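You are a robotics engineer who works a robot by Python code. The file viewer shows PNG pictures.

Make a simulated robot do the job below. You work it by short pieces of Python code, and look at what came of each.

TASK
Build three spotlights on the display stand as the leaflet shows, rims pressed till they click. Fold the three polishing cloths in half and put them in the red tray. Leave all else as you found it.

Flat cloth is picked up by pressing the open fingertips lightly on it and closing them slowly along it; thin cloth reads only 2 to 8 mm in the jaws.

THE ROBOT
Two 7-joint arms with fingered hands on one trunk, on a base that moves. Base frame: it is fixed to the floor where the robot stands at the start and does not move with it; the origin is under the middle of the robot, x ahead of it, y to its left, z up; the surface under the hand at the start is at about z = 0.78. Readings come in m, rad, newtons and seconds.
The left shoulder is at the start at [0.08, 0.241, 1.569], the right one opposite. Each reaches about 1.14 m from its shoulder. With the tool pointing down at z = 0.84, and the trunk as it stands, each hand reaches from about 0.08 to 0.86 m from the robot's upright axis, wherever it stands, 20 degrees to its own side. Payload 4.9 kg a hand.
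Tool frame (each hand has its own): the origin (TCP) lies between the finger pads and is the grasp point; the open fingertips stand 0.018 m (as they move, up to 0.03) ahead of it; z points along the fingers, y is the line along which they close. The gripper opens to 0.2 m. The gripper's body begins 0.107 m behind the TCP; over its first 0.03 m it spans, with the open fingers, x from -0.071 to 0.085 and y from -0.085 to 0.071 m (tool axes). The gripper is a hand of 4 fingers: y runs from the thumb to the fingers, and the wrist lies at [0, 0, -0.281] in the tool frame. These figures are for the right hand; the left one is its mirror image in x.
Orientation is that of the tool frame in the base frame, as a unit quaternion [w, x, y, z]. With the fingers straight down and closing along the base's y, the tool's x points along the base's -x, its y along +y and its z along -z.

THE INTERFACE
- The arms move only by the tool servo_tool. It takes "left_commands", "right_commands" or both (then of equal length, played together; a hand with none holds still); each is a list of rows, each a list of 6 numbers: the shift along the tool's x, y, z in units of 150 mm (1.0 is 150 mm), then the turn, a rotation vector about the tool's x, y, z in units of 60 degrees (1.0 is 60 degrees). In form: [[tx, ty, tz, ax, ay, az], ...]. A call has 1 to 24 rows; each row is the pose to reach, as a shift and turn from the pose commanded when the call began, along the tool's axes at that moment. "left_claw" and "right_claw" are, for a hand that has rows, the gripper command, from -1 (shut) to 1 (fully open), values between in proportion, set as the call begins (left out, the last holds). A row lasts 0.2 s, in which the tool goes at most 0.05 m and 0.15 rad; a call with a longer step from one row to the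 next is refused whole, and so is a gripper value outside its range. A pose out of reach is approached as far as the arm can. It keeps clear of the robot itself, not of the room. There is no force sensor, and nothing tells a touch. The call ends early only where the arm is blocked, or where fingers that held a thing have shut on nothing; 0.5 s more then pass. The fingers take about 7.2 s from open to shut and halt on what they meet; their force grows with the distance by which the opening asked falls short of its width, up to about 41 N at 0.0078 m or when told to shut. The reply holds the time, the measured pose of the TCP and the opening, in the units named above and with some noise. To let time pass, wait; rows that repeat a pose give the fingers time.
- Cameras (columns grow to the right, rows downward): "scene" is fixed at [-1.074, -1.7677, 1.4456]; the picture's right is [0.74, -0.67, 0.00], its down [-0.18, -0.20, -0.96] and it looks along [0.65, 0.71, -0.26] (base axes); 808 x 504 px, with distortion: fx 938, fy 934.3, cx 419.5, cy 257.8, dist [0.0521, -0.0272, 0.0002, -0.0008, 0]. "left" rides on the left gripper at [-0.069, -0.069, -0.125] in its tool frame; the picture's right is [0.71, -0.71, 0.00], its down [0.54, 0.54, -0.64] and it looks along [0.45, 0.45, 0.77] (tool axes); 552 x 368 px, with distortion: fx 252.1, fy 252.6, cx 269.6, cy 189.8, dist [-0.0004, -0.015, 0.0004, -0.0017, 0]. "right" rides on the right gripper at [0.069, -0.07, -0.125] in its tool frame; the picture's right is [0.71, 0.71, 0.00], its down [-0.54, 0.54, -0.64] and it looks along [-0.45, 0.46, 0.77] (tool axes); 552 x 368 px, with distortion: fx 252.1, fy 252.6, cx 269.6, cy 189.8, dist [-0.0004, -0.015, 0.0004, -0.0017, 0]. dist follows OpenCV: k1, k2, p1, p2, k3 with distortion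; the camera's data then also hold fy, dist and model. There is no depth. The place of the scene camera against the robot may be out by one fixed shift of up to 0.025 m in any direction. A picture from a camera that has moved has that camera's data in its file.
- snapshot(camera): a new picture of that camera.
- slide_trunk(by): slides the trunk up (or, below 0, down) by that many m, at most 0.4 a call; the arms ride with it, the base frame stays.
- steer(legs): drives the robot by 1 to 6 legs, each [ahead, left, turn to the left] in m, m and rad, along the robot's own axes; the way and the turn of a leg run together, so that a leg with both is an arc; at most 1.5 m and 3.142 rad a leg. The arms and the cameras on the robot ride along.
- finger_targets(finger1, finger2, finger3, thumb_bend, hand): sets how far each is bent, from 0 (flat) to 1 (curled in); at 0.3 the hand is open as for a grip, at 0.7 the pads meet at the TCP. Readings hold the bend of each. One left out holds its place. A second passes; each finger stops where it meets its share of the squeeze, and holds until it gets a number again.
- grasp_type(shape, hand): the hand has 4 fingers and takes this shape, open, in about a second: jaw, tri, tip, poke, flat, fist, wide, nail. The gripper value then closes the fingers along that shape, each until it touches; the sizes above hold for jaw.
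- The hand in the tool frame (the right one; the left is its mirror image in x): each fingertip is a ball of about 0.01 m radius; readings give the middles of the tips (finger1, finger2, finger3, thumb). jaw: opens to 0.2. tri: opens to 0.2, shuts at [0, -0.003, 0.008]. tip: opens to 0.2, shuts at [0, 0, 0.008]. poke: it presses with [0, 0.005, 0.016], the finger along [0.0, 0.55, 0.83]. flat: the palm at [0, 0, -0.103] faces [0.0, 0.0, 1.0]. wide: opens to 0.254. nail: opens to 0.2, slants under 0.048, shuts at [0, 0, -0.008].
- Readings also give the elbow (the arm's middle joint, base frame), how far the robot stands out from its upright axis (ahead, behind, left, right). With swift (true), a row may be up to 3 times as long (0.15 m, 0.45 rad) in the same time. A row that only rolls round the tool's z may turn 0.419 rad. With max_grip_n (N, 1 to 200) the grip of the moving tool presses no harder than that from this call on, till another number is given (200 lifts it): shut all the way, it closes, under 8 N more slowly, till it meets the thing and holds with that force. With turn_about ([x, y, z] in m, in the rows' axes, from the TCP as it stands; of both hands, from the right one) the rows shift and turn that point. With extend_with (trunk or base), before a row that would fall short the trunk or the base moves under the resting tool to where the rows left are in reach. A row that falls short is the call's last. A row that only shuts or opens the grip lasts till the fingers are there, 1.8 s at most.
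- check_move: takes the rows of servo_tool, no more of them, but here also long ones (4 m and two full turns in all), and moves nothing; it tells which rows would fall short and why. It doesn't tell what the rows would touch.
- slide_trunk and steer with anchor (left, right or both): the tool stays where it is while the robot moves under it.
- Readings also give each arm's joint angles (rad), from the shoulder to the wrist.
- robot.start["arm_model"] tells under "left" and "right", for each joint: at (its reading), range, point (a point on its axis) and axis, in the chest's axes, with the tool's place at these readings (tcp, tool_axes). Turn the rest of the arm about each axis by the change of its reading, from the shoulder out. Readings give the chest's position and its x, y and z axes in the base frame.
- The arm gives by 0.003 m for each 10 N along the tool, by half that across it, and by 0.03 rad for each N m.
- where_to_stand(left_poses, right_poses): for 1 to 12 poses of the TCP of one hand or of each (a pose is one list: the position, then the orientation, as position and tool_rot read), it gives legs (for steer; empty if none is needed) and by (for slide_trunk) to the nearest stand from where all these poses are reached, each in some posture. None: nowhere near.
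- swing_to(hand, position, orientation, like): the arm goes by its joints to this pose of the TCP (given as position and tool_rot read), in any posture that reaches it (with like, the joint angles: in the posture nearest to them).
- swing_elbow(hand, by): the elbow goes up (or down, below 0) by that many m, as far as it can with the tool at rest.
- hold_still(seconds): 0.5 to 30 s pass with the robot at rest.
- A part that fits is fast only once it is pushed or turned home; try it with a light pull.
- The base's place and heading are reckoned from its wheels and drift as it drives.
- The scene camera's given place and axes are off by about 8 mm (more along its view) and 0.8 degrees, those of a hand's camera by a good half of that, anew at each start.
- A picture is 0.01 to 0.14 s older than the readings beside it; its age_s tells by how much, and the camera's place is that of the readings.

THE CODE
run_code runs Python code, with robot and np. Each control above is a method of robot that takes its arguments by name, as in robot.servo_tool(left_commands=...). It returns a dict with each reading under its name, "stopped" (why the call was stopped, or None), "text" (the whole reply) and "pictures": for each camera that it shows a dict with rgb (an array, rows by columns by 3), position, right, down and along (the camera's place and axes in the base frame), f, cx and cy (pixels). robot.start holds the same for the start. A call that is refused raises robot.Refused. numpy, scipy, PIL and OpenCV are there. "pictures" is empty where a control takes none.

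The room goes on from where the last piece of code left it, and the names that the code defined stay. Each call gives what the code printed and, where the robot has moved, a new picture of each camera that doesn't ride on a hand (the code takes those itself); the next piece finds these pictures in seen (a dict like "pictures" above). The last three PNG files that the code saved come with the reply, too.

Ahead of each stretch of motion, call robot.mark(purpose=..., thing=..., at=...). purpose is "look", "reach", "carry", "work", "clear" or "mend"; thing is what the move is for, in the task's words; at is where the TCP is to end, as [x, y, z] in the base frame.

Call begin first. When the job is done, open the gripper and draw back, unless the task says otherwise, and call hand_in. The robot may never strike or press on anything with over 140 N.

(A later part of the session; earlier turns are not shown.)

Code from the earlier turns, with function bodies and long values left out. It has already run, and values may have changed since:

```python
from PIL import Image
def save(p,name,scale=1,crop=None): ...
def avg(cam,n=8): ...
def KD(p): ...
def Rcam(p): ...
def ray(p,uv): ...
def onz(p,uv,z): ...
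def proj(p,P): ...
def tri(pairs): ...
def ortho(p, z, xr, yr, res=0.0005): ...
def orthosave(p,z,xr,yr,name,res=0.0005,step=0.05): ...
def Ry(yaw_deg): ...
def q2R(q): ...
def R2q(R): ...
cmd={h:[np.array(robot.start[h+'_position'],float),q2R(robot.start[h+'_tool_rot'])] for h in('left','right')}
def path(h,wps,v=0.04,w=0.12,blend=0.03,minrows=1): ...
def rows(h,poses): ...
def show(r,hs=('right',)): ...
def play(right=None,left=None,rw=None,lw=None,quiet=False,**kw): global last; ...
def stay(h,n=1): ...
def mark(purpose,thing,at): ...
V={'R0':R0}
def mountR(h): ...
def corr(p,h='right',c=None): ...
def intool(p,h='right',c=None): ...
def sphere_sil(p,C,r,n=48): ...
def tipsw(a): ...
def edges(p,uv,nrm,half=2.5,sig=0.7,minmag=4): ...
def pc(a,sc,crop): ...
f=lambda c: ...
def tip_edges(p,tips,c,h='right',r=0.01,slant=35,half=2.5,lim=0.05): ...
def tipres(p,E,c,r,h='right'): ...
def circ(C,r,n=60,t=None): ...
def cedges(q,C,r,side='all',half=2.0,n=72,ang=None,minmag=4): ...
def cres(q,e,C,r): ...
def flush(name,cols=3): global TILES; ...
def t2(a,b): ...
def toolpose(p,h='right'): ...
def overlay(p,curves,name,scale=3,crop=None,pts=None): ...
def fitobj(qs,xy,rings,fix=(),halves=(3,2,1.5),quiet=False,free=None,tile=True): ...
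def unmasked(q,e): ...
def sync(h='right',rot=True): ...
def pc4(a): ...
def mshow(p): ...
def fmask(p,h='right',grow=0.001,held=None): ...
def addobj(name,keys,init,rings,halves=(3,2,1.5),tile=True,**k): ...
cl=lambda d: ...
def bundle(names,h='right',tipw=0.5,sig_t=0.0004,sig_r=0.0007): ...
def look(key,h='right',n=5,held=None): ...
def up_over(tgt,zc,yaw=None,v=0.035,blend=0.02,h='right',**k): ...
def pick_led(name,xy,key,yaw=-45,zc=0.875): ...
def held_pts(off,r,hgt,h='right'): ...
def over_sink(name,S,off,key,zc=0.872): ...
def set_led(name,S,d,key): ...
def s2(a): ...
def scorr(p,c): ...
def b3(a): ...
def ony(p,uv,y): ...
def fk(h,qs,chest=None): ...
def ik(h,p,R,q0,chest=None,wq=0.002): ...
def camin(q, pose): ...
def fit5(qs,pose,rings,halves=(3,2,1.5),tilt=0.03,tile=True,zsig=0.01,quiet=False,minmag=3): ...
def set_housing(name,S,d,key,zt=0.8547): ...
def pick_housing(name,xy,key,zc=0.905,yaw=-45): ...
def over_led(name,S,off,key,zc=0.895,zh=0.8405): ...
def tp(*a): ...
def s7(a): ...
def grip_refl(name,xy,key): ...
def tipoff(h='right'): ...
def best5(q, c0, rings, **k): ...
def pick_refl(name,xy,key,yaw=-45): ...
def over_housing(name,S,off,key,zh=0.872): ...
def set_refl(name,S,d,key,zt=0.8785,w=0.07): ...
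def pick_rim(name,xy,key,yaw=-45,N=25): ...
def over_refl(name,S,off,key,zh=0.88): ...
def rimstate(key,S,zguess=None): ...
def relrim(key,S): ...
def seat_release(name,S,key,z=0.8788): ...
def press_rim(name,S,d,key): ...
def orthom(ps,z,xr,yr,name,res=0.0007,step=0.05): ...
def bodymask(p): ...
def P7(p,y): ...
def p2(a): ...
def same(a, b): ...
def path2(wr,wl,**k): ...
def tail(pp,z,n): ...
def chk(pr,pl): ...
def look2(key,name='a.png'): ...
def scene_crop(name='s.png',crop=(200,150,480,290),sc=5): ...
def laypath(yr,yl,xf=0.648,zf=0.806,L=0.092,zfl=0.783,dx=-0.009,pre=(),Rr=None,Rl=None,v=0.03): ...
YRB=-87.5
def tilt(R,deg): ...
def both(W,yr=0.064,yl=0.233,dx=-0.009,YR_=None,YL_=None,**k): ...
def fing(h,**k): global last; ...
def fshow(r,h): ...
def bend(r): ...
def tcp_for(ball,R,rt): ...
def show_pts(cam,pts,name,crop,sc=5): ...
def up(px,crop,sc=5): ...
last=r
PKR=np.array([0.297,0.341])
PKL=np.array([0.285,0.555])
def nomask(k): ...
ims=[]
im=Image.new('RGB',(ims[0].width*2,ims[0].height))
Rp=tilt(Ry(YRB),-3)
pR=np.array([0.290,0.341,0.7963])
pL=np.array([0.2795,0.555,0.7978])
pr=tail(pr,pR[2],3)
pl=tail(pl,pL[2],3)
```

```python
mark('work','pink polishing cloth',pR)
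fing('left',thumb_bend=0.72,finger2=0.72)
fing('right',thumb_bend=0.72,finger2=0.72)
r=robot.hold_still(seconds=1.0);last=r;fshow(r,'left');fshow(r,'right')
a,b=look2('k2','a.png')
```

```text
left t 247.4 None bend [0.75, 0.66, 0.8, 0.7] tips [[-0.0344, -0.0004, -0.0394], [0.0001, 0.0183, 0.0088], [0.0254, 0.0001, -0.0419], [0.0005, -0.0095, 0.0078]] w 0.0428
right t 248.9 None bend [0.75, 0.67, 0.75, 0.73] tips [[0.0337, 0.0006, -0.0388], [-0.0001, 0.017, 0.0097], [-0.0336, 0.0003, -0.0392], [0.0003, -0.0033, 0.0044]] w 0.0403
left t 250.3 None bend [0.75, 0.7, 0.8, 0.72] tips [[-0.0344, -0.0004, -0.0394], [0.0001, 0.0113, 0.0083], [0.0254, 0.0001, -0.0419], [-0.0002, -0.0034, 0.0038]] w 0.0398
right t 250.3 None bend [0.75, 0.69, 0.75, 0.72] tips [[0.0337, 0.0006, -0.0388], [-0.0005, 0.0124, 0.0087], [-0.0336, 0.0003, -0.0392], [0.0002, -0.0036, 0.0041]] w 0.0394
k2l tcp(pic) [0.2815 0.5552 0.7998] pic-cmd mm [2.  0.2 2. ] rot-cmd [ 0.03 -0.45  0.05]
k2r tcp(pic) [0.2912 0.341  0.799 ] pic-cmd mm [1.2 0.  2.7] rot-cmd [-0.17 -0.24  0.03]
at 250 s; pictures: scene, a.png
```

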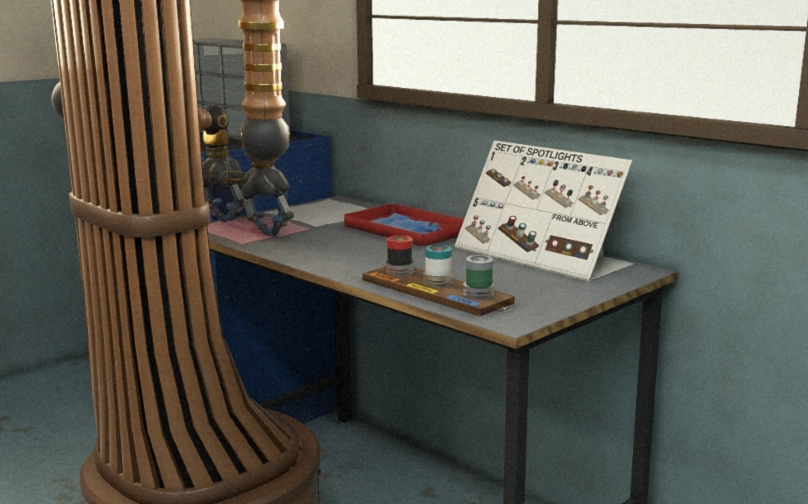

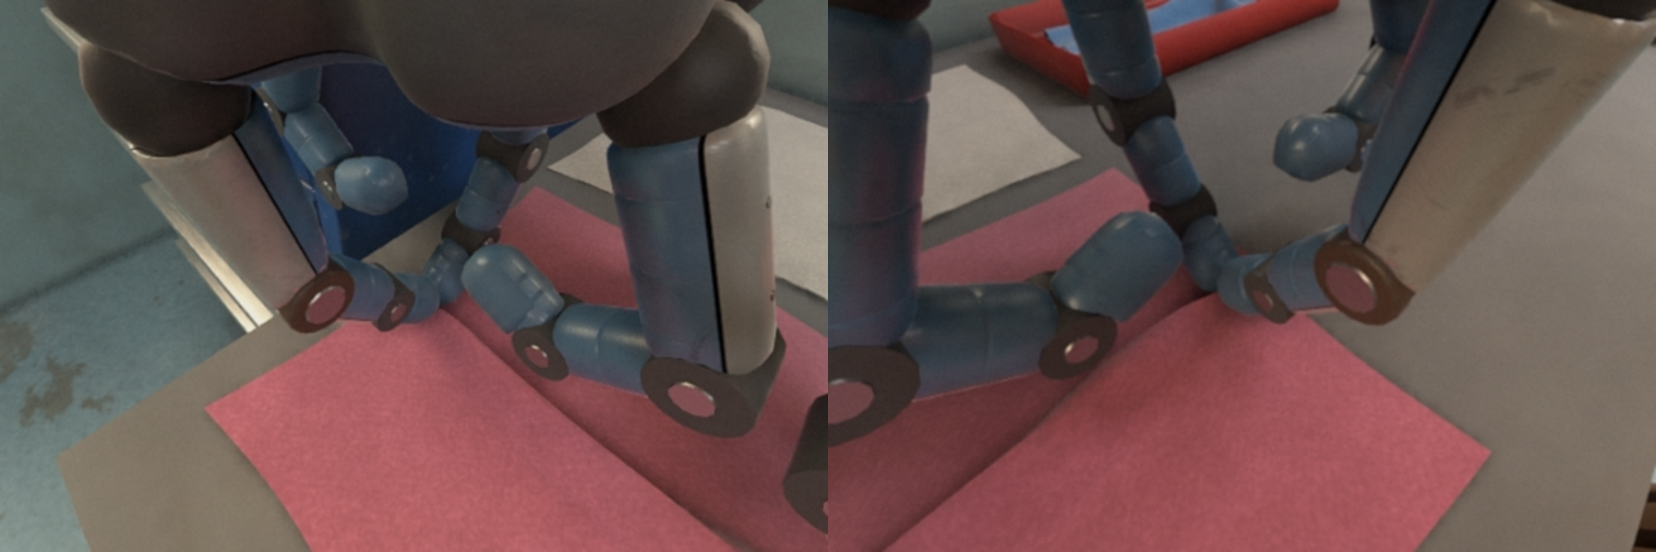

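```python
mark('carry','pink polishing cloth',pR+[0,0,0.025])
pr,pl=path2([(pR+[0,0,0.025],None)],[(pL+[0,0,0.025],None)],v=0.008)
play(right=pr,left=pl)
a,b=look2('k3','a.png')
def ortho2(key,z,xr,yr,name,res=0.0004):
    ims=[]
    for k in (key+'l',key+'r'):
        orthom([nomask(k)],z,xr,yr,name,res,0.05);ims.append(Image.open(name).copy())
    im=Image.new('RGB',(ims[0].width*2,ims[0].height));im.paste(ims[0],(0,0));im.paste(ims[1],(ims[0].width,0));im.save(name)
ortho2('k3',0.781,(0.13,0.47),(0.28,0.62),'t.png')
```

```text
right t 251.7 pos [0.2886 0.3417 0.8229] err mm [-1.4  0.7  1.6] rot err deg [-0.17 -0.    0.09] w 0.0406 stop None
   tips [[0.0337, 0.0006, -0.0388], [-0.0001, 0.0099, 0.0086], [-0.0336, 0.0003, -0.0392], [0.0004, -0.0047, 0.0056]] bend [0.75, 0.7, 0.75, 0.71]
left t 251.7 pos [0.2797 0.5551 0.8226] err mm [ 0.2  0.1 -0.2] rot err deg [ 0.08 -0.08  0.09] w 0.0402 stop None
   tips [[-0.0344, -0.0004, -0.0394], [0.0001, 0.0113, 0.0083], [0.0254, 0.0001, -0.0419], [-0.0002, -0.0034, 0.0038]] bend [0.75, 0.7, 0.8, 0.72]
k3l tcp(pic) [0.2795 0.5552 0.8229] pic-cmd mm [0.  0.2 0.1] rot-cmd [ 0.02 -0.12  0.06]
k3r tcp(pic) [0.2898 0.3408 0.8224] pic-cmd mm [-0.2 -0.2  1.1] rot-cmd [-0.22 -0.05  0.08]
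at 252 s; pictures: scene, a.png, t.png
```

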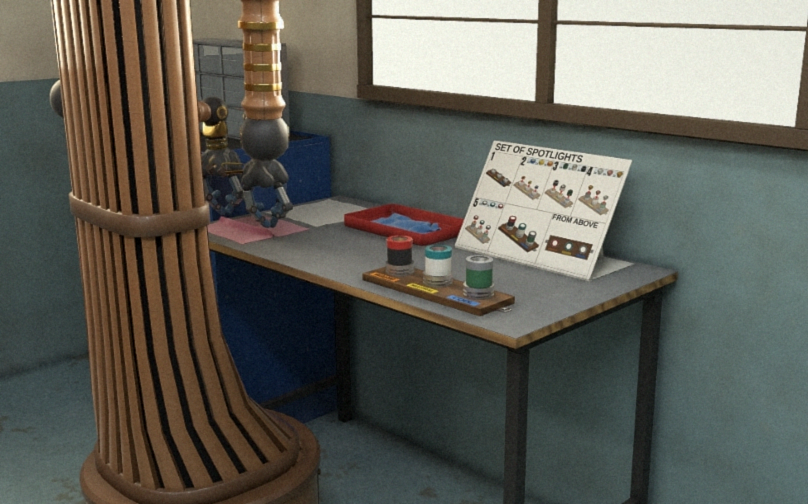

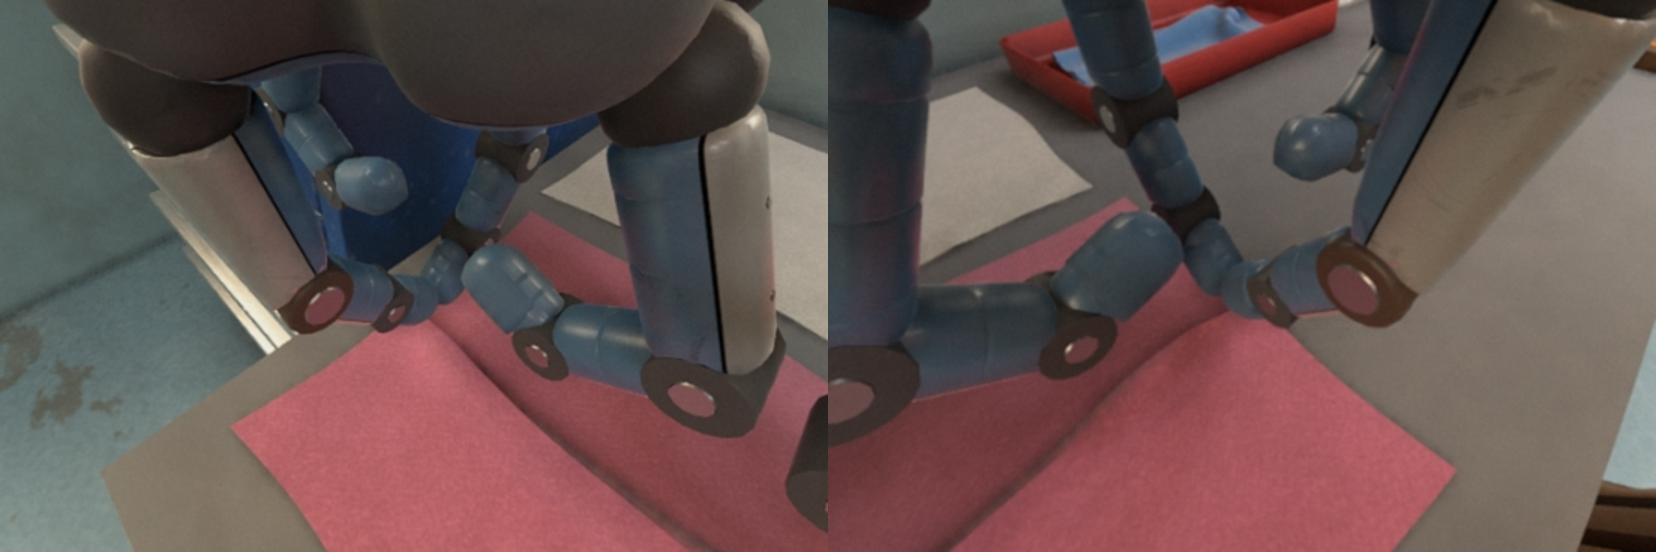

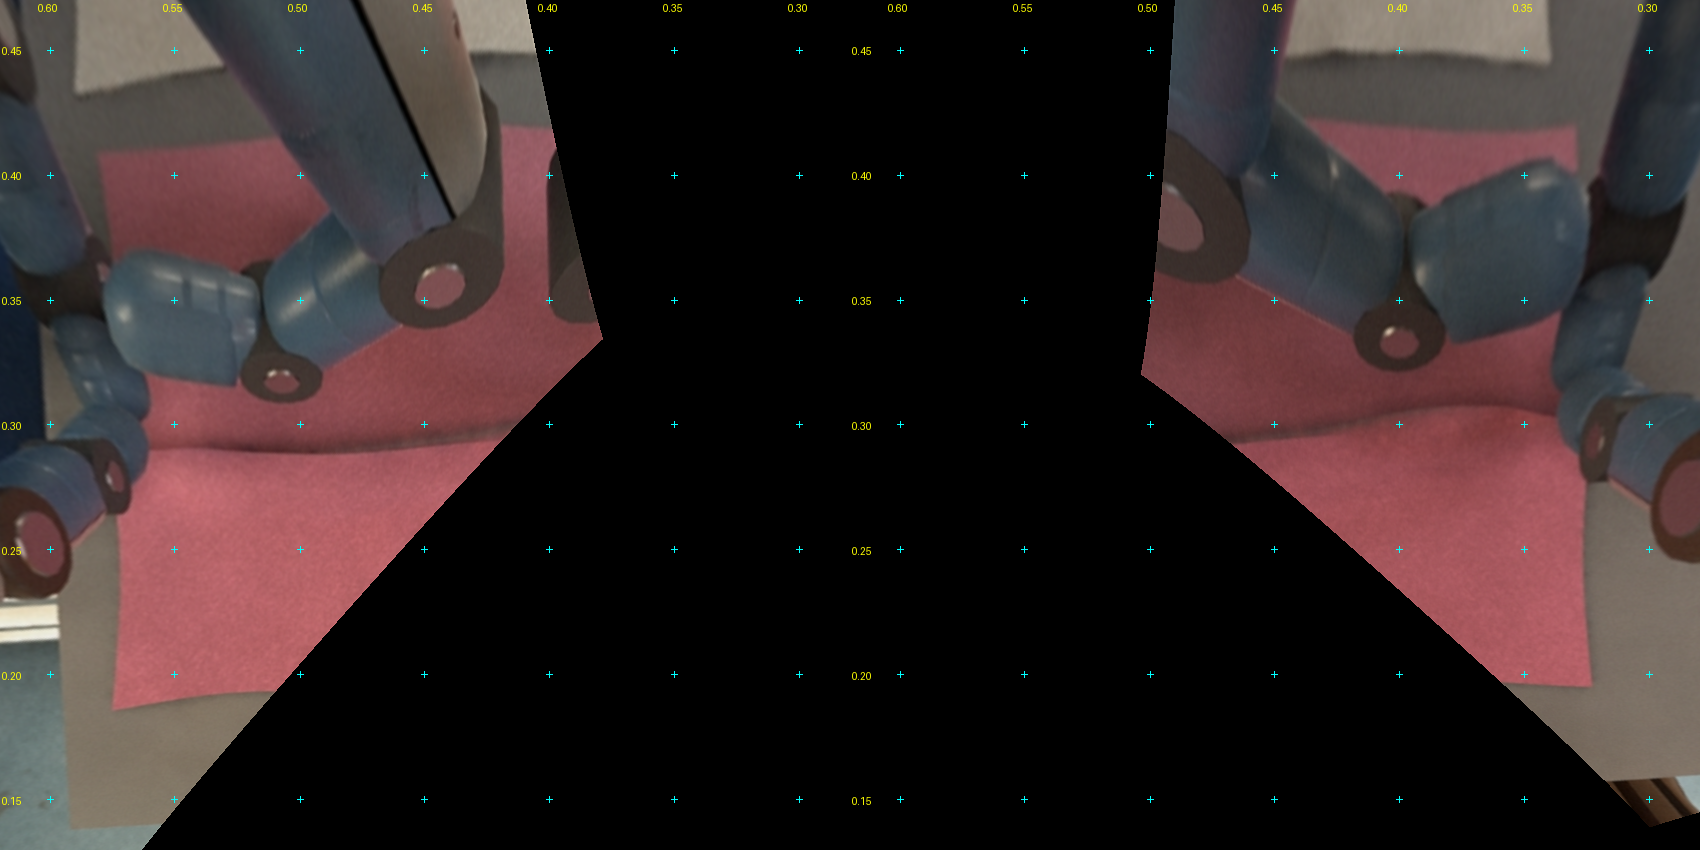

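```python
mark('mend','pink polishing cloth',[0.321,0.342,0.797])
fing('left',thumb_bend=0.54)
fing('right',thumb_bend=0.54)
Rp=tilt(Ry(YRB),-4)
pR=np.array([0.320,0.343,0.7965]);pL=np.array([0.310,0.556,0.798])
pr,pl=path2([(pR+[0,0,0.022],Rp)],[(pL+[0,0,0.022],Rp)],v=0.01)
play(right=pr,left=pl)
a,b=look2('k4','a.png')
for h in ('left','right'):
    print(h,[np.round(cmd[h][0]+cmd[h][1]@np.array(t),4) for t in last[h+'_fingertips'][1::2]])
```

```text
left t 252.9 None bend [0.75, 0.72, 0.8, 0.6] tips [[-0.0344, -0.0004, -0.0394], [0.0001, 0.0061, 0.0057], [0.0254, 0.0001, -0.0419], [0.0002, -0.0355, 0.0097]] w 0.0532
right t 254.2 None bend [0.75, 0.72, 0.75, 0.59] tips [[0.0337, 0.0006, -0.0388], [0.0011, 0.0045, 0.0052], [-0.0336, 0.0003, -0.0392], [-0.0005, -0.0388, 0.0094]] w 0.0554
right t 256.4 pos [0.3194 0.344  0.8197] err mm [-0.6  1.   1.2] rot err deg [ 0.21 -0.05  0.1 ] w 0.0578 stop None
   tips [[0.0337, 0.0006, -0.0388], [0.0011, 0.0045, 0.0052], [-0.0336, 0.0003, -0.0392], [0.0001, -0.0458, 0.0062]] bend [0.75, 0.72, 0.75, 0.54]
left t 256.4 pos [0.303  0.5564 0.8208] err mm [-7.   0.4  0.8] rot err deg [ 0.77 -1.18  3.28] w 0.0577 stop None
   tips [[-0.0344, -0.0004, -0.0394], [0.0001, 0.0061, 0.0057], [0.027, -0.0103, -0.0427], [-0.0002, -0.0453, 0.0064]] bend [0.75, 0.72, 0.8, 0.54]
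k4l tcp(pic) [0.3028 0.5563 0.8212] pic-cmd mm [-7.2  0.3  1.2] rot-cmd [ 0.71 -1.18  3.2 ]
k4r tcp(pic) [0.3206 0.343  0.8192] pic-cmd mm [ 0.6 -0.   0.7] rot-cmd [ 0.1  -0.15  0.09]
left [array([0.3165, 0.5564, 0.8147]), array([0.2653, 0.5539, 0.8105])]
right [array([0.3248, 0.3443, 0.8136]), array([0.2748, 0.3411, 0.8091])]
at 256 s; pictures: scene, a.png
```

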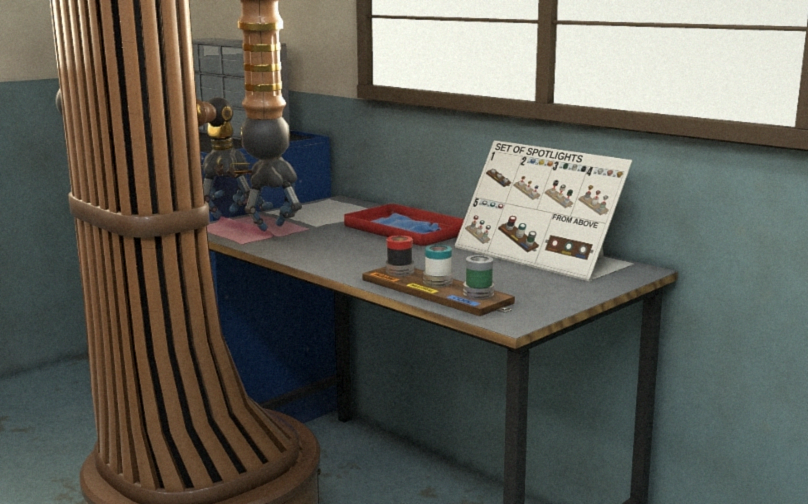

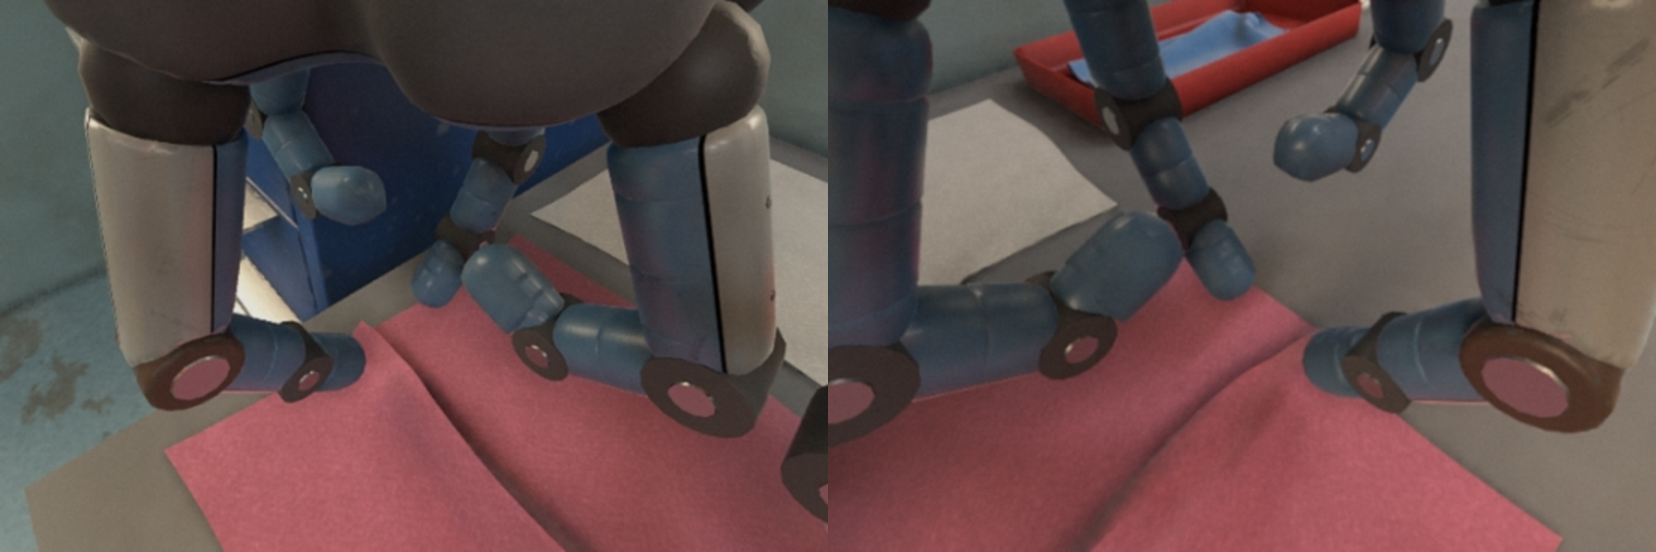

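```python
mark('mend','pink polishing cloth',[0.288,0.553,0.823])
play(left=path('left',[([0.288,0.553,0.823],None)],v=0.012))
a=look('k5l','left',6)
im=Image.new('RGB',(1800,1000))
for i,k in enumerate(('s6l','k1l','k5l')):
    im.paste(Image.fromarray(V[k]['rgb']).rotate(180).crop((150,40,270,240)).resize((600,1000),Image.BICUBIC),(600*i,0))
im.save('a.png')
sc=scene_crop('s.png',(195,100,345,250),7)
```

```text
left t 257.5 pos [0.2885 0.5538 0.8232] err mm [0.5 0.8 0.2] rot err deg [ 0.05 -0.05  0.02] w 0.0577 stop None
   tips [[-0.0344, -0.0004, -0.0394], [0.0001, 0.0061, 0.0057], [0.0273, -0.0069, -0.0422], [-0.0002, -0.0453, 0.0064]] bend [0.75, 0.72, 0.8, 0.54]
k5l tcp(pic) [0.2884 0.5538 0.8235] pic-cmd mm [0.4 0.8 0.5] rot-cmd [-0.02 -0.06 -0.06]
at 258 s; pictures: scene, a.png, s.png
```

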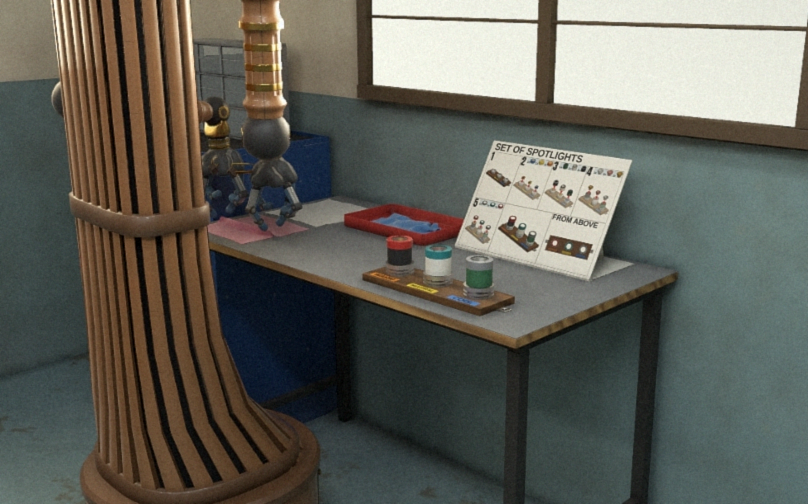

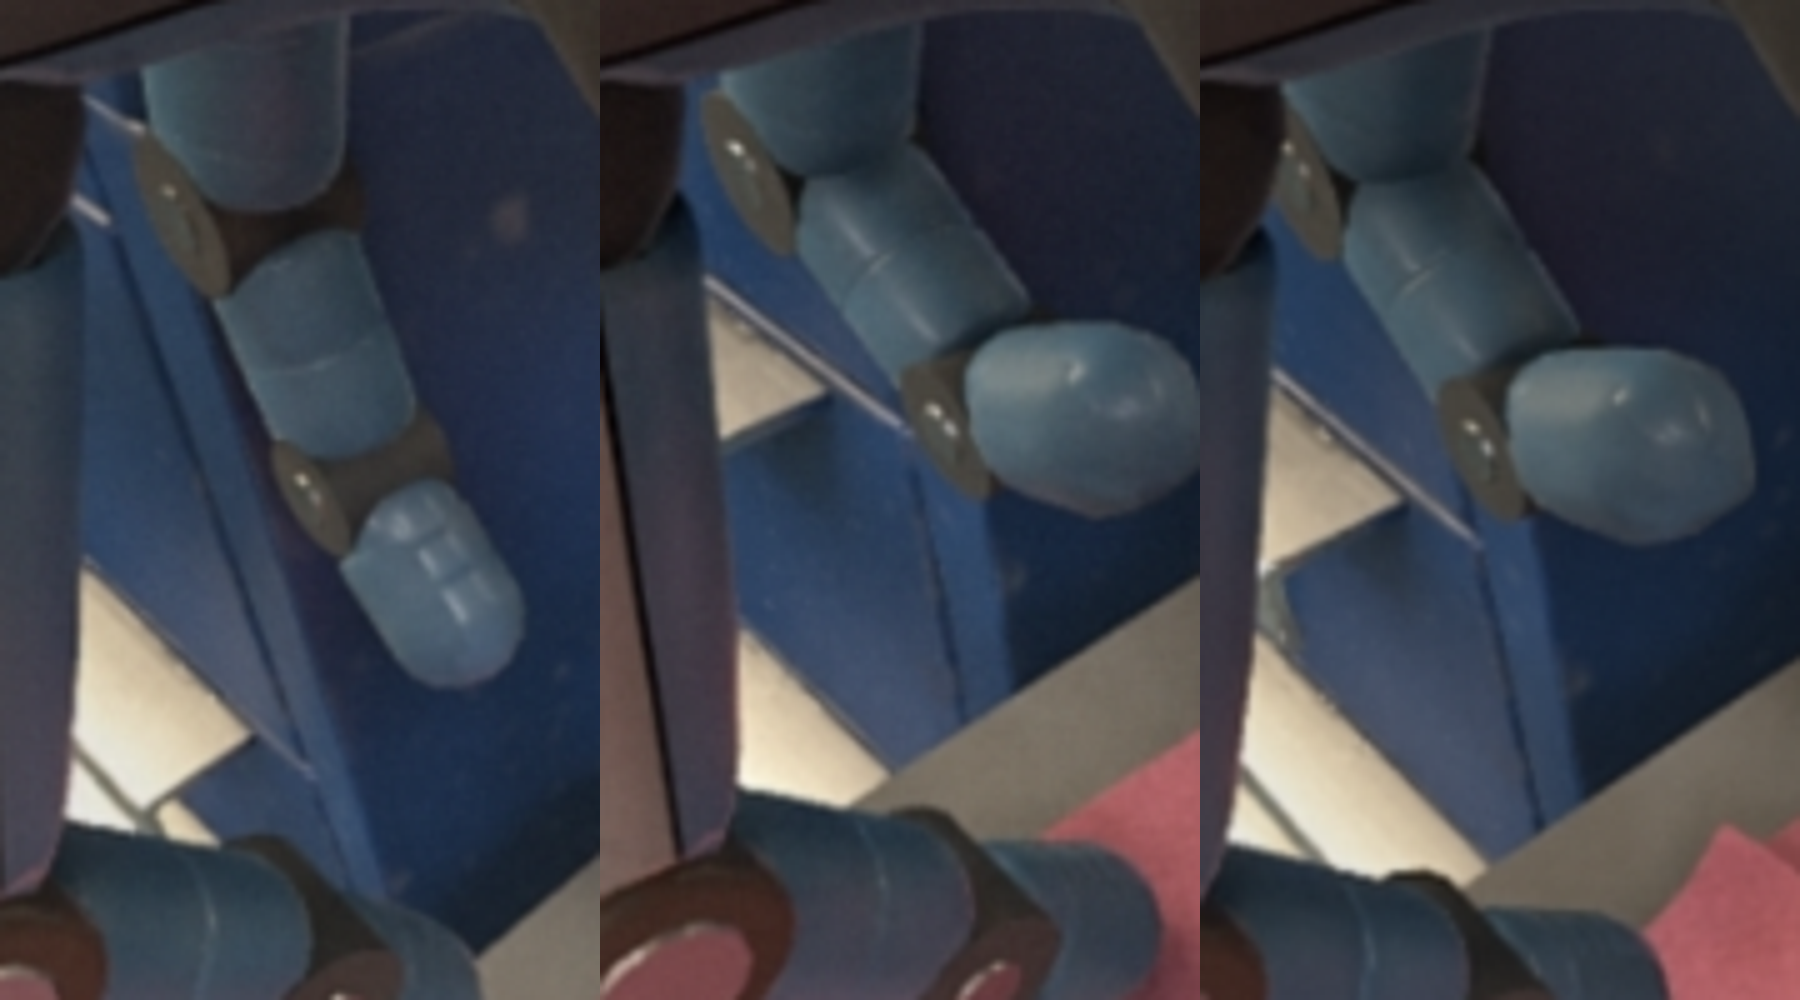

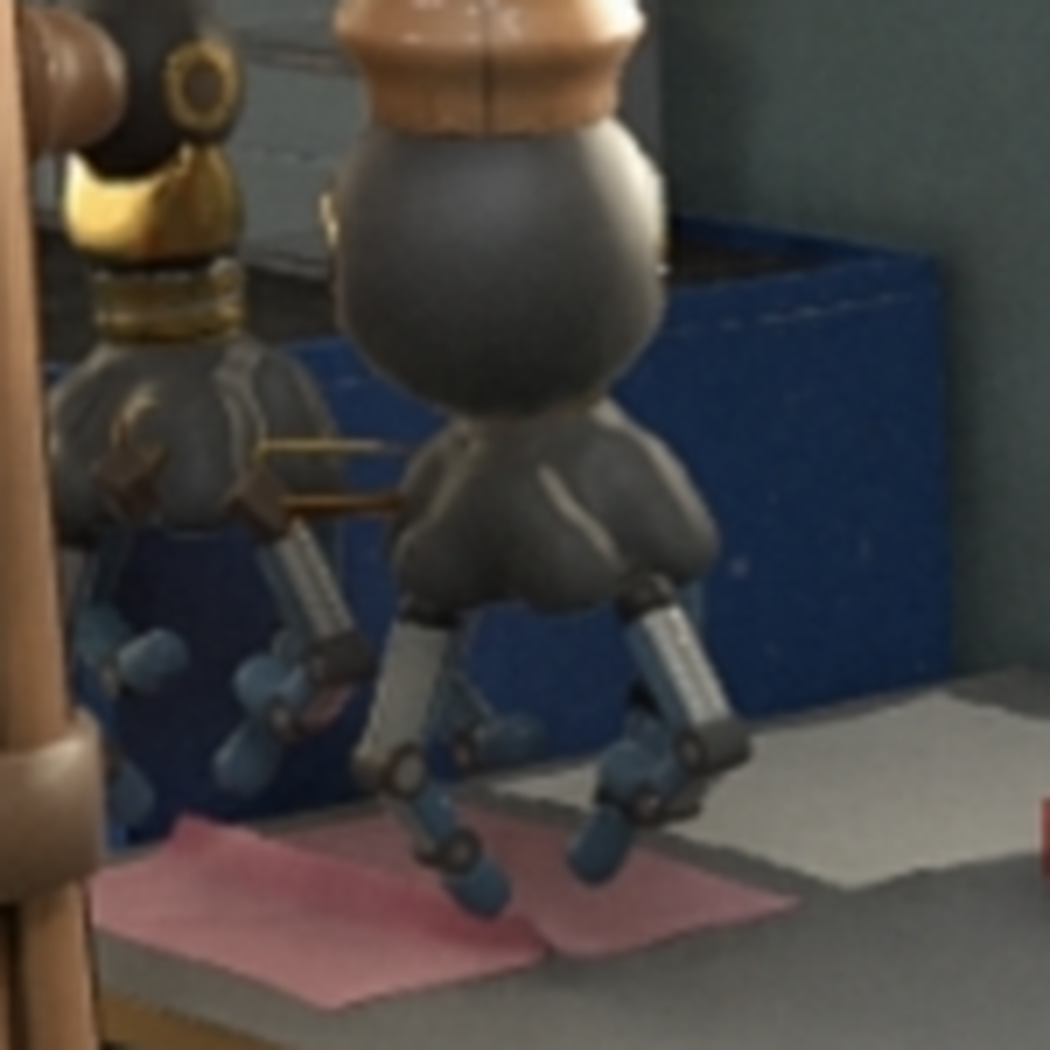

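```python
CC=(150,40,270,240);cs=[nomask(k) for k in ('s6l','k1l','k5l')]
for nm,pts in {'handle':[(250,737),(230,393),(203,500)],'drawer corner':[(312,775),(310,435),(280,545)],'spot':[(398,882),(415,575),(378,682)]}.items():
    print(nm,tri([(c,up(p,CC)) for c,p in zip(cs,pts)]))
for c,pts in zip(cs,[[(385,895),(300,620)],[(412,690),(390,510)],[(383,795),(335,530)]]):
    for p in pts:
        d=ray(c,up(p,CC))[0];o=c['position'];print([np.round(o+d*(y-o[1])/d[1],3) for y in (0.645,0.66)])
for px in [(935,258),(955,670),(122,840),(340,342),(690,288)]:
    d=ray(sc,pc(px,7,(195,100)))[0];o=sc['position'];print(px,[np.round(o+d*(y-o[1])/d[1],3) for y in (0.645,0.66,0.684)])
```

```text
handle (array([0.28538255, 0.68937779, 0.78114882]), [array([-0.2,  0.1]), array([0.4, 0.5]), array([-0.1, -0.5])])
drawer corner (array([0.29126809, 0.66985421, 0.77930056]), [array([-0.4,  0. ]), array([0.3, 0.2]), array([ 0.2, -0.2])])
spot (array([0.29331363, 0.64056411, 0.76196838]), [array([-0.2, -0.1]), array([ 0.2, -0.1]), array([0. , 0.2])])
[array([0.29 , 0.645, 0.753]), array([0.296, 0.66 , 0.729])]
[array([0.291, 0.645, 0.856]), array([0.297, 0.66 , 0.84 ])]
[array([0.291, 0.645, 0.727]), array([0.299, 0.66 , 0.708])]
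[array([0.293, 0.645, 0.776]), array([0.301, 0.66 , 0.762])]
[array([0.292, 0.645, 0.721]), array([0.299, 0.66 , 0.7  ])]
[array([0.292, 0.645, 0.8  ]), array([0.299, 0.66 , 0.786])]
(935, 258) [array([0.731, 0.645, 0.975]), array([0.742, 0.66 , 0.972]), array([0.76 , 0.684, 0.967])]
(955, 670) [array([0.734, 0.645, 0.782]), array([0.745, 0.66 , 0.778]), array([0.763, 0.684, 0.771])]
(122, 840) [array([0.297, 0.645, 0.775]), array([0.305, 0.66 , 0.771]), array([0.319, 0.684, 0.764])]
(340, 342) [array([0.417, 0.645, 0.973]), array([0.426, 0.66 , 0.97 ]), array([0.441, 0.684, 0.965])]
(690, 288) [array([0.596, 0.645, 0.976]), array([0.607, 0.66 , 0.973]), array([0.623, 0.684, 0.968])]
at 258 s; pictures: none, as the robot has not moved
```

```python
fing('left',finger3=1.0,finger2=0.69)
fing('right',finger2=0.69)
fshow(last,'left')
a,b=look2('k6','a.png')
sc=scene_crop('s.png',(195,100,345,250),7)
```

```text
left t 258.8 None bend [0.75, 0.69, 0.84, 0.54] tips [[-0.0344, -0.0004, -0.0394], [0.0002, 0.0122, 0.0077], [0.0112, -0.0006, -0.0374], [-0.0011, -0.0474, 0.0073]] w 0.0592
right t 260.8 None bend [0.75, 0.69, 0.75, 0.54] tips [[0.0337, 0.0006, -0.0388], [-0.0003, 0.0121, 0.0082], [-0.0336, 0.0003, -0.0392], [0.0001, -0.0458, 0.0062]] w 0.0578
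left t 260.8 None bend [0.75, 0.69, 0.94, 0.54] tips [[-0.0352, 0.0002, -0.038], [0.0002, 0.0122, 0.0077], [-0.0183, 0.0, -0.0459], [-0.0008, -0.0502, 0.008]] w 0.0614
k6l tcp(pic) [0.288  0.5539 0.8233] pic-cmd mm [0.  0.9 0.3] rot-cmd [-0.04  0.02 -0.09]
k6r tcp(pic) [0.3204 0.3433 0.8189] pic-cmd mm [0.4 0.3 0.4] rot-cmd [ 0.05 -0.05  0.1 ]
at 261 s; pictures: scene, a.png, s.png
```

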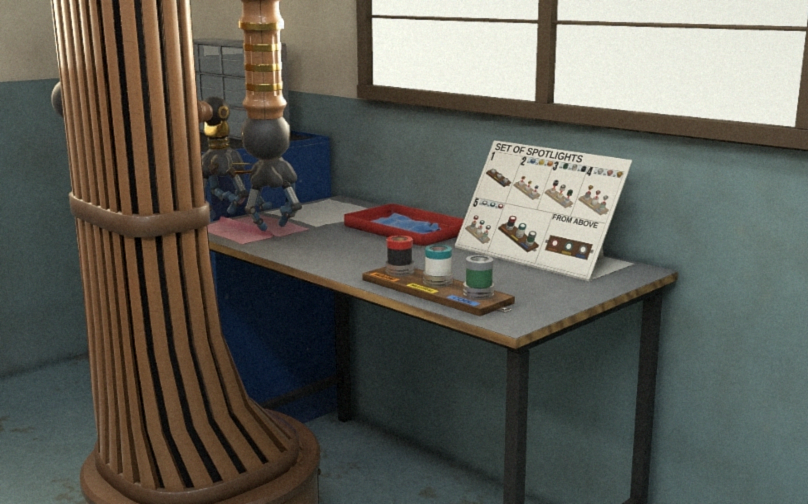

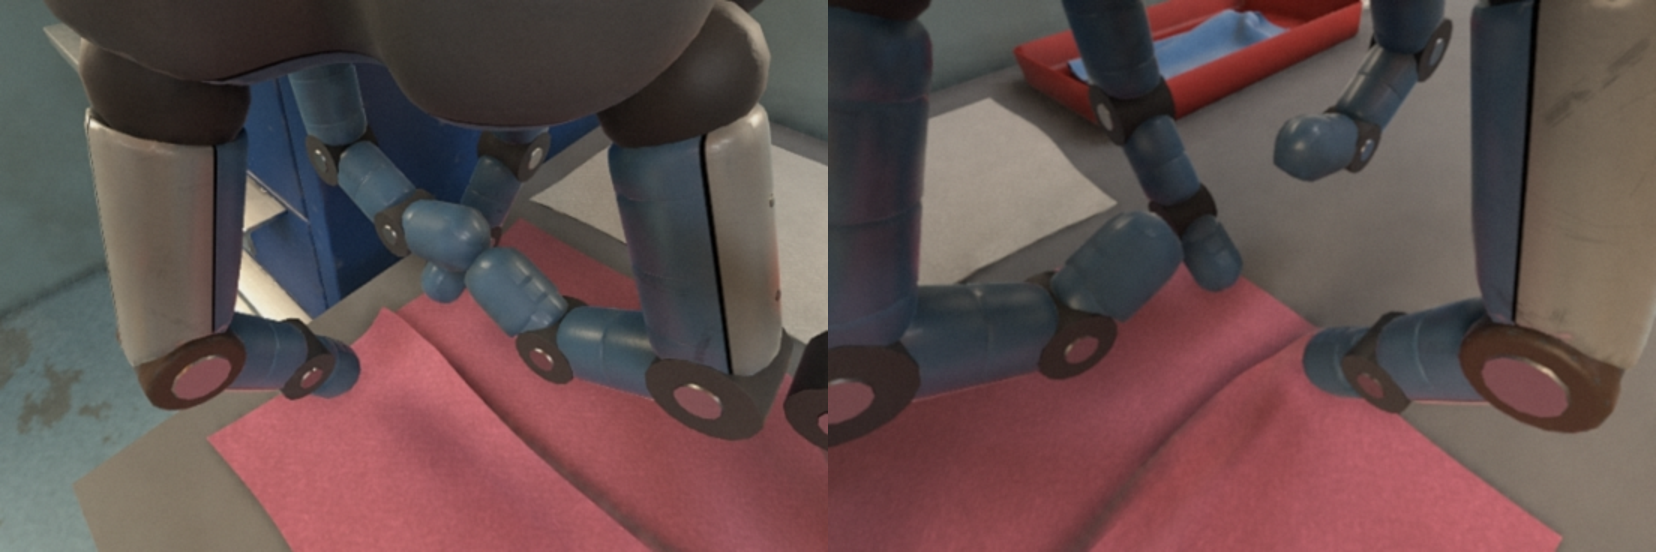

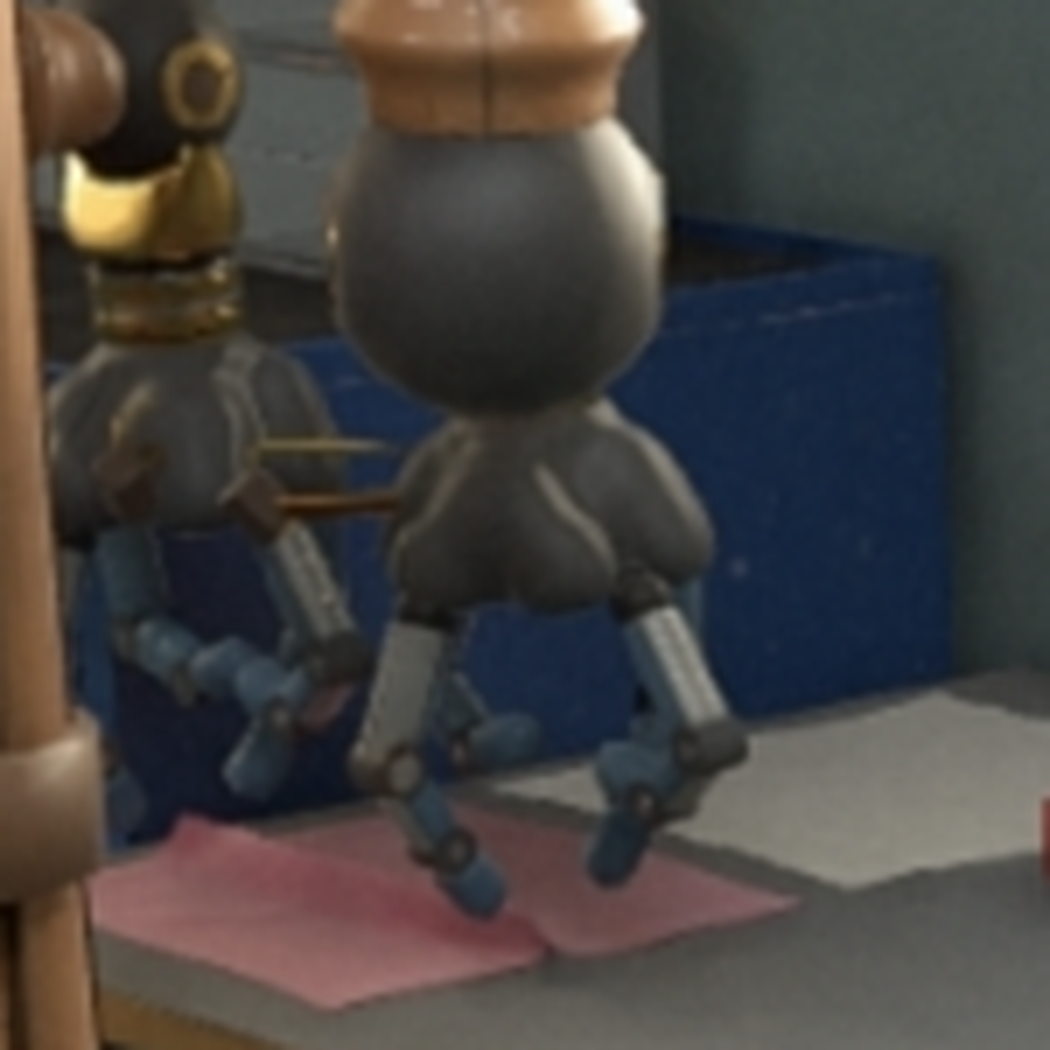

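```python
pR=np.array([0.321,0.341,0.7972]);pL=np.array([0.3135,0.556,0.799])
RR=tilt(Ry(YRB),-2);RL=Ry(YRB)
mark('mend','pink polishing cloth',pR)
pr,pl=path2([(pR+[0,0,0.02],RR)],[(pL+[0,0,0.022],RL)],v=0.012)
pr=tail(pr,pR[2],4);pl=tail(pl,pL[2],4)
play(right=pr,left=pl)
a,b=look2('k7','a.png')
```

```text
right t 262.9 pos [0.32   0.3418 0.7994] err mm [-1.   0.8  2.2] rot err deg [ 0.02 -0.03  0.09] w 0.0577 stop None
   tips [[0.0337, 0.0006, -0.0388], [-0.0003, 0.0121, 0.0082], [-0.0336, 0.0003, -0.0392], [0.0001, -0.0458, 0.0062]] bend [0.75, 0.69, 0.75, 0.54]
left t 262.9 pos [0.3143 0.5567 0.7996] err mm [0.8 0.7 0.6] rot err deg [ 0.17 -0.16 -0.07] w 0.0578 stop None
   tips [[-0.0339, 0.0007, -0.0391], [0.0009, 0.0108, 0.0083], [-0.0258, -0.0002, -0.0568], [-0.0004, -0.0462, 0.0057]] bend [0.75, 0.7, 1.0, 0.54]
k7l tcp(pic) [0.3141 0.5568 0.7999] pic-cmd mm [0.6 0.8 0.9] rot-cmd [ 0.11 -0.24 -0.1 ]
k7r tcp(pic) [0.3213 0.3408 0.7988] pic-cmd mm [ 0.3 -0.2  1.6] rot-cmd [-0.04 -0.07  0.13]
at 263 s; pictures: scene, a.png
```

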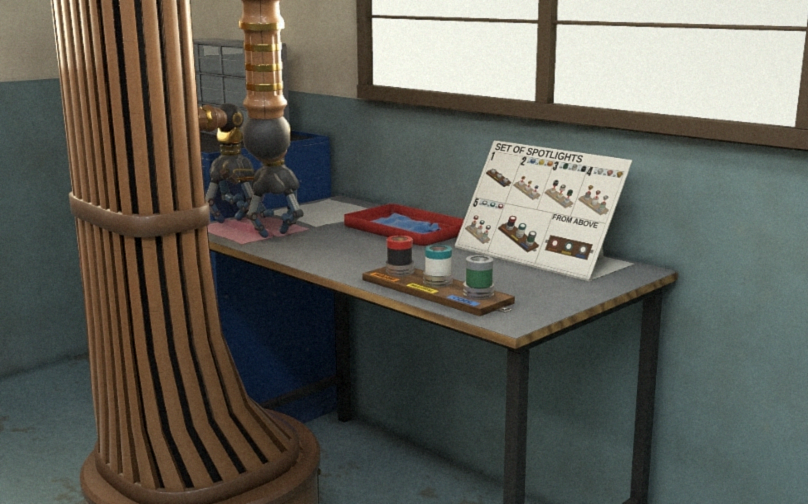

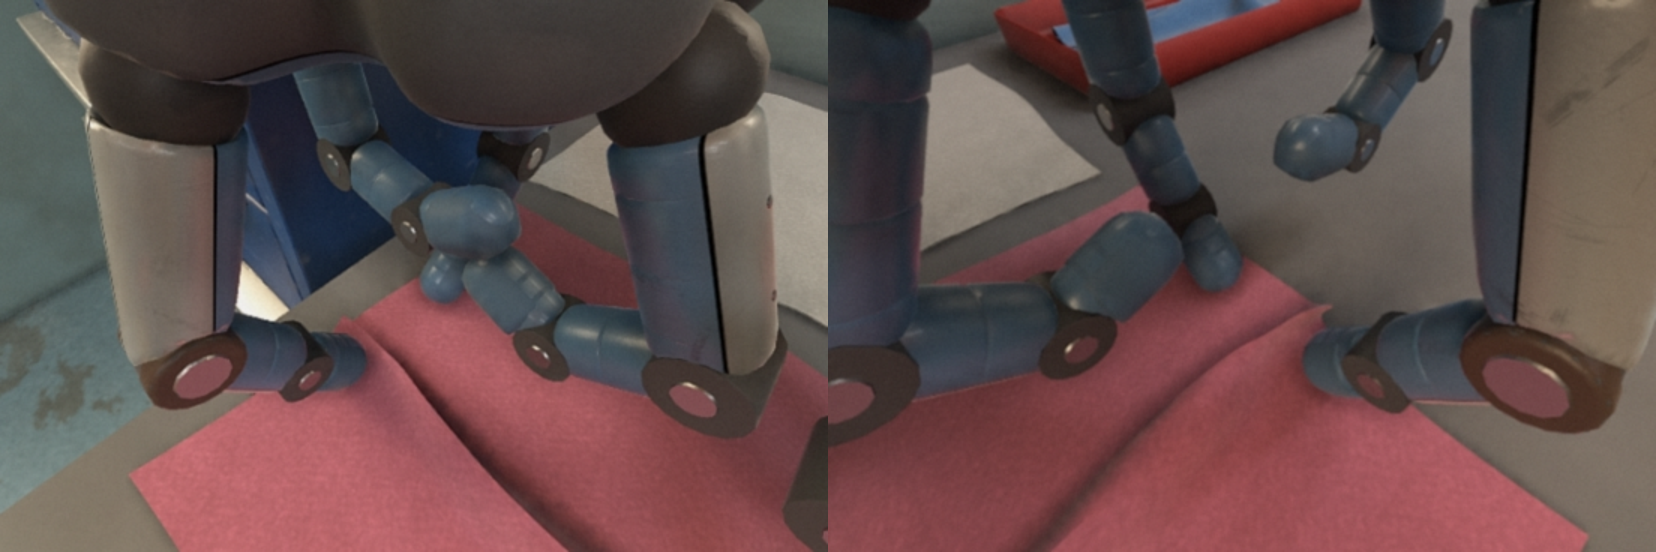

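```python
mark('work','pink polishing cloth',pR)
pL=np.array([0.3135,0.556,0.7977]);pR=np.array([0.321,0.341,0.7968])
play(right=[(pR,RR)],left=[(pL,tilt(Ry(YRB),-2.3))],quiet=True)
fing('left',thumb_bend=0.72)
fing('right',thumb_bend=0.72)
r=robot.hold_still(seconds=1.2);last=r;fshow(r,'left');fshow(r,'right')
a,b=look2('k8','a.png')
```

```text
left t 264.6 None bend [0.75, 0.69, 1.0, 0.7] tips [[-0.0339, 0.0007, -0.0391], [-0.0001, 0.0121, 0.0081], [-0.0258, -0.0002, -0.0568], [-0.0004, -0.0393, 0.0157]] w 0.0606
right t 265.9 None bend [0.75, 0.69, 0.75, 0.7] tips [[0.0337, 0.0006, -0.0388], [-0.0003, 0.0121, 0.0082], [-0.0336, 0.0003, -0.0392], [0.0002, -0.0389, 0.0164]] w 0.0599
left t 267.2 None bend [0.75, 0.69, 1.0, 0.71] tips [[-0.0339, 0.0007, -0.0391], [-0.0006, 0.0119, 0.0078], [-0.0258, -0.0002, -0.0568], [-0.0001, -0.007, 0.0062]] w 0.0421
right t 267.2 None bend [0.75, 0.69, 0.75, 0.7] tips [[0.0337, 0.0006, -0.0388], [-0.0003, 0.0128, 0.0081], [-0.0336, 0.0003, -0.0392], [0.0003, -0.0068, 0.0058]] w 0.0418
k8l tcp(pic) [0.3124 0.5562 0.7997] pic-cmd mm [-1.1  0.2  2. ] rot-cmd [ 0.01  0.1  -0.11]
k8r tcp(pic) [0.3205 0.3404 0.7988] pic-cmd mm [-0.5 -0.6  2. ] rot-cmd [-0.07 -0.07  0.08]
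at 267 s; pictures: scene, a.png
```

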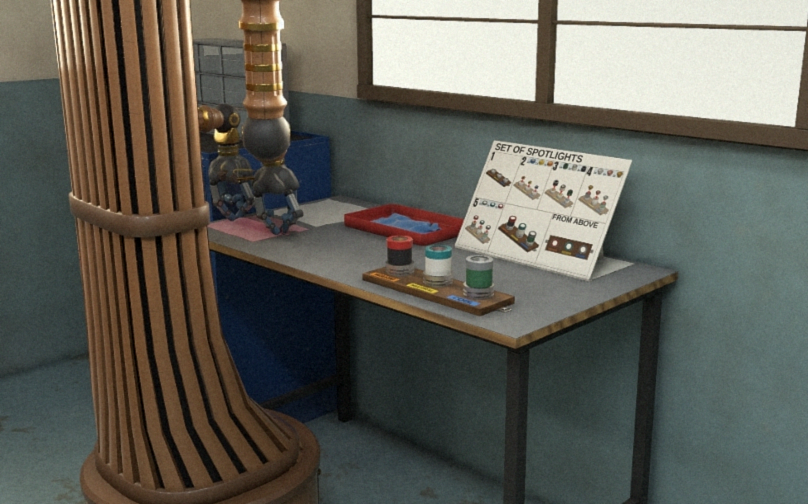

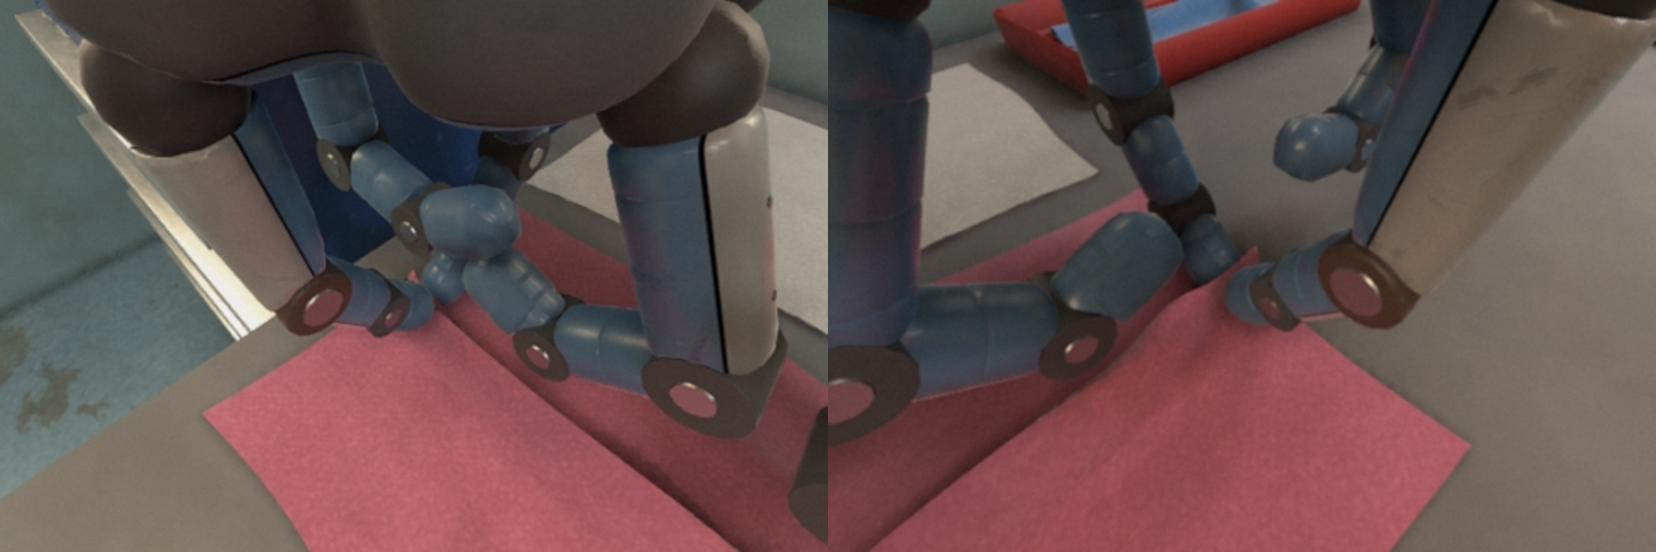

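```python
ortho2('k8',0.781,(0.13,0.47),(0.28,0.62),'t.png')
im=Image.new('RGB',(1800,900))
for i,(k,c) in enumerate((('k8l',(220,140,340,260)),('k8r',(210,130,330,250)))):
    im.paste(Image.fromarray(V[k]['rgb']).rotate(180).crop(c).resize((900,900),Image.BICUBIC),(900*i,0))
im.save('b.png')
```

```text
at 267 s; pictures: t.png, b.png
```

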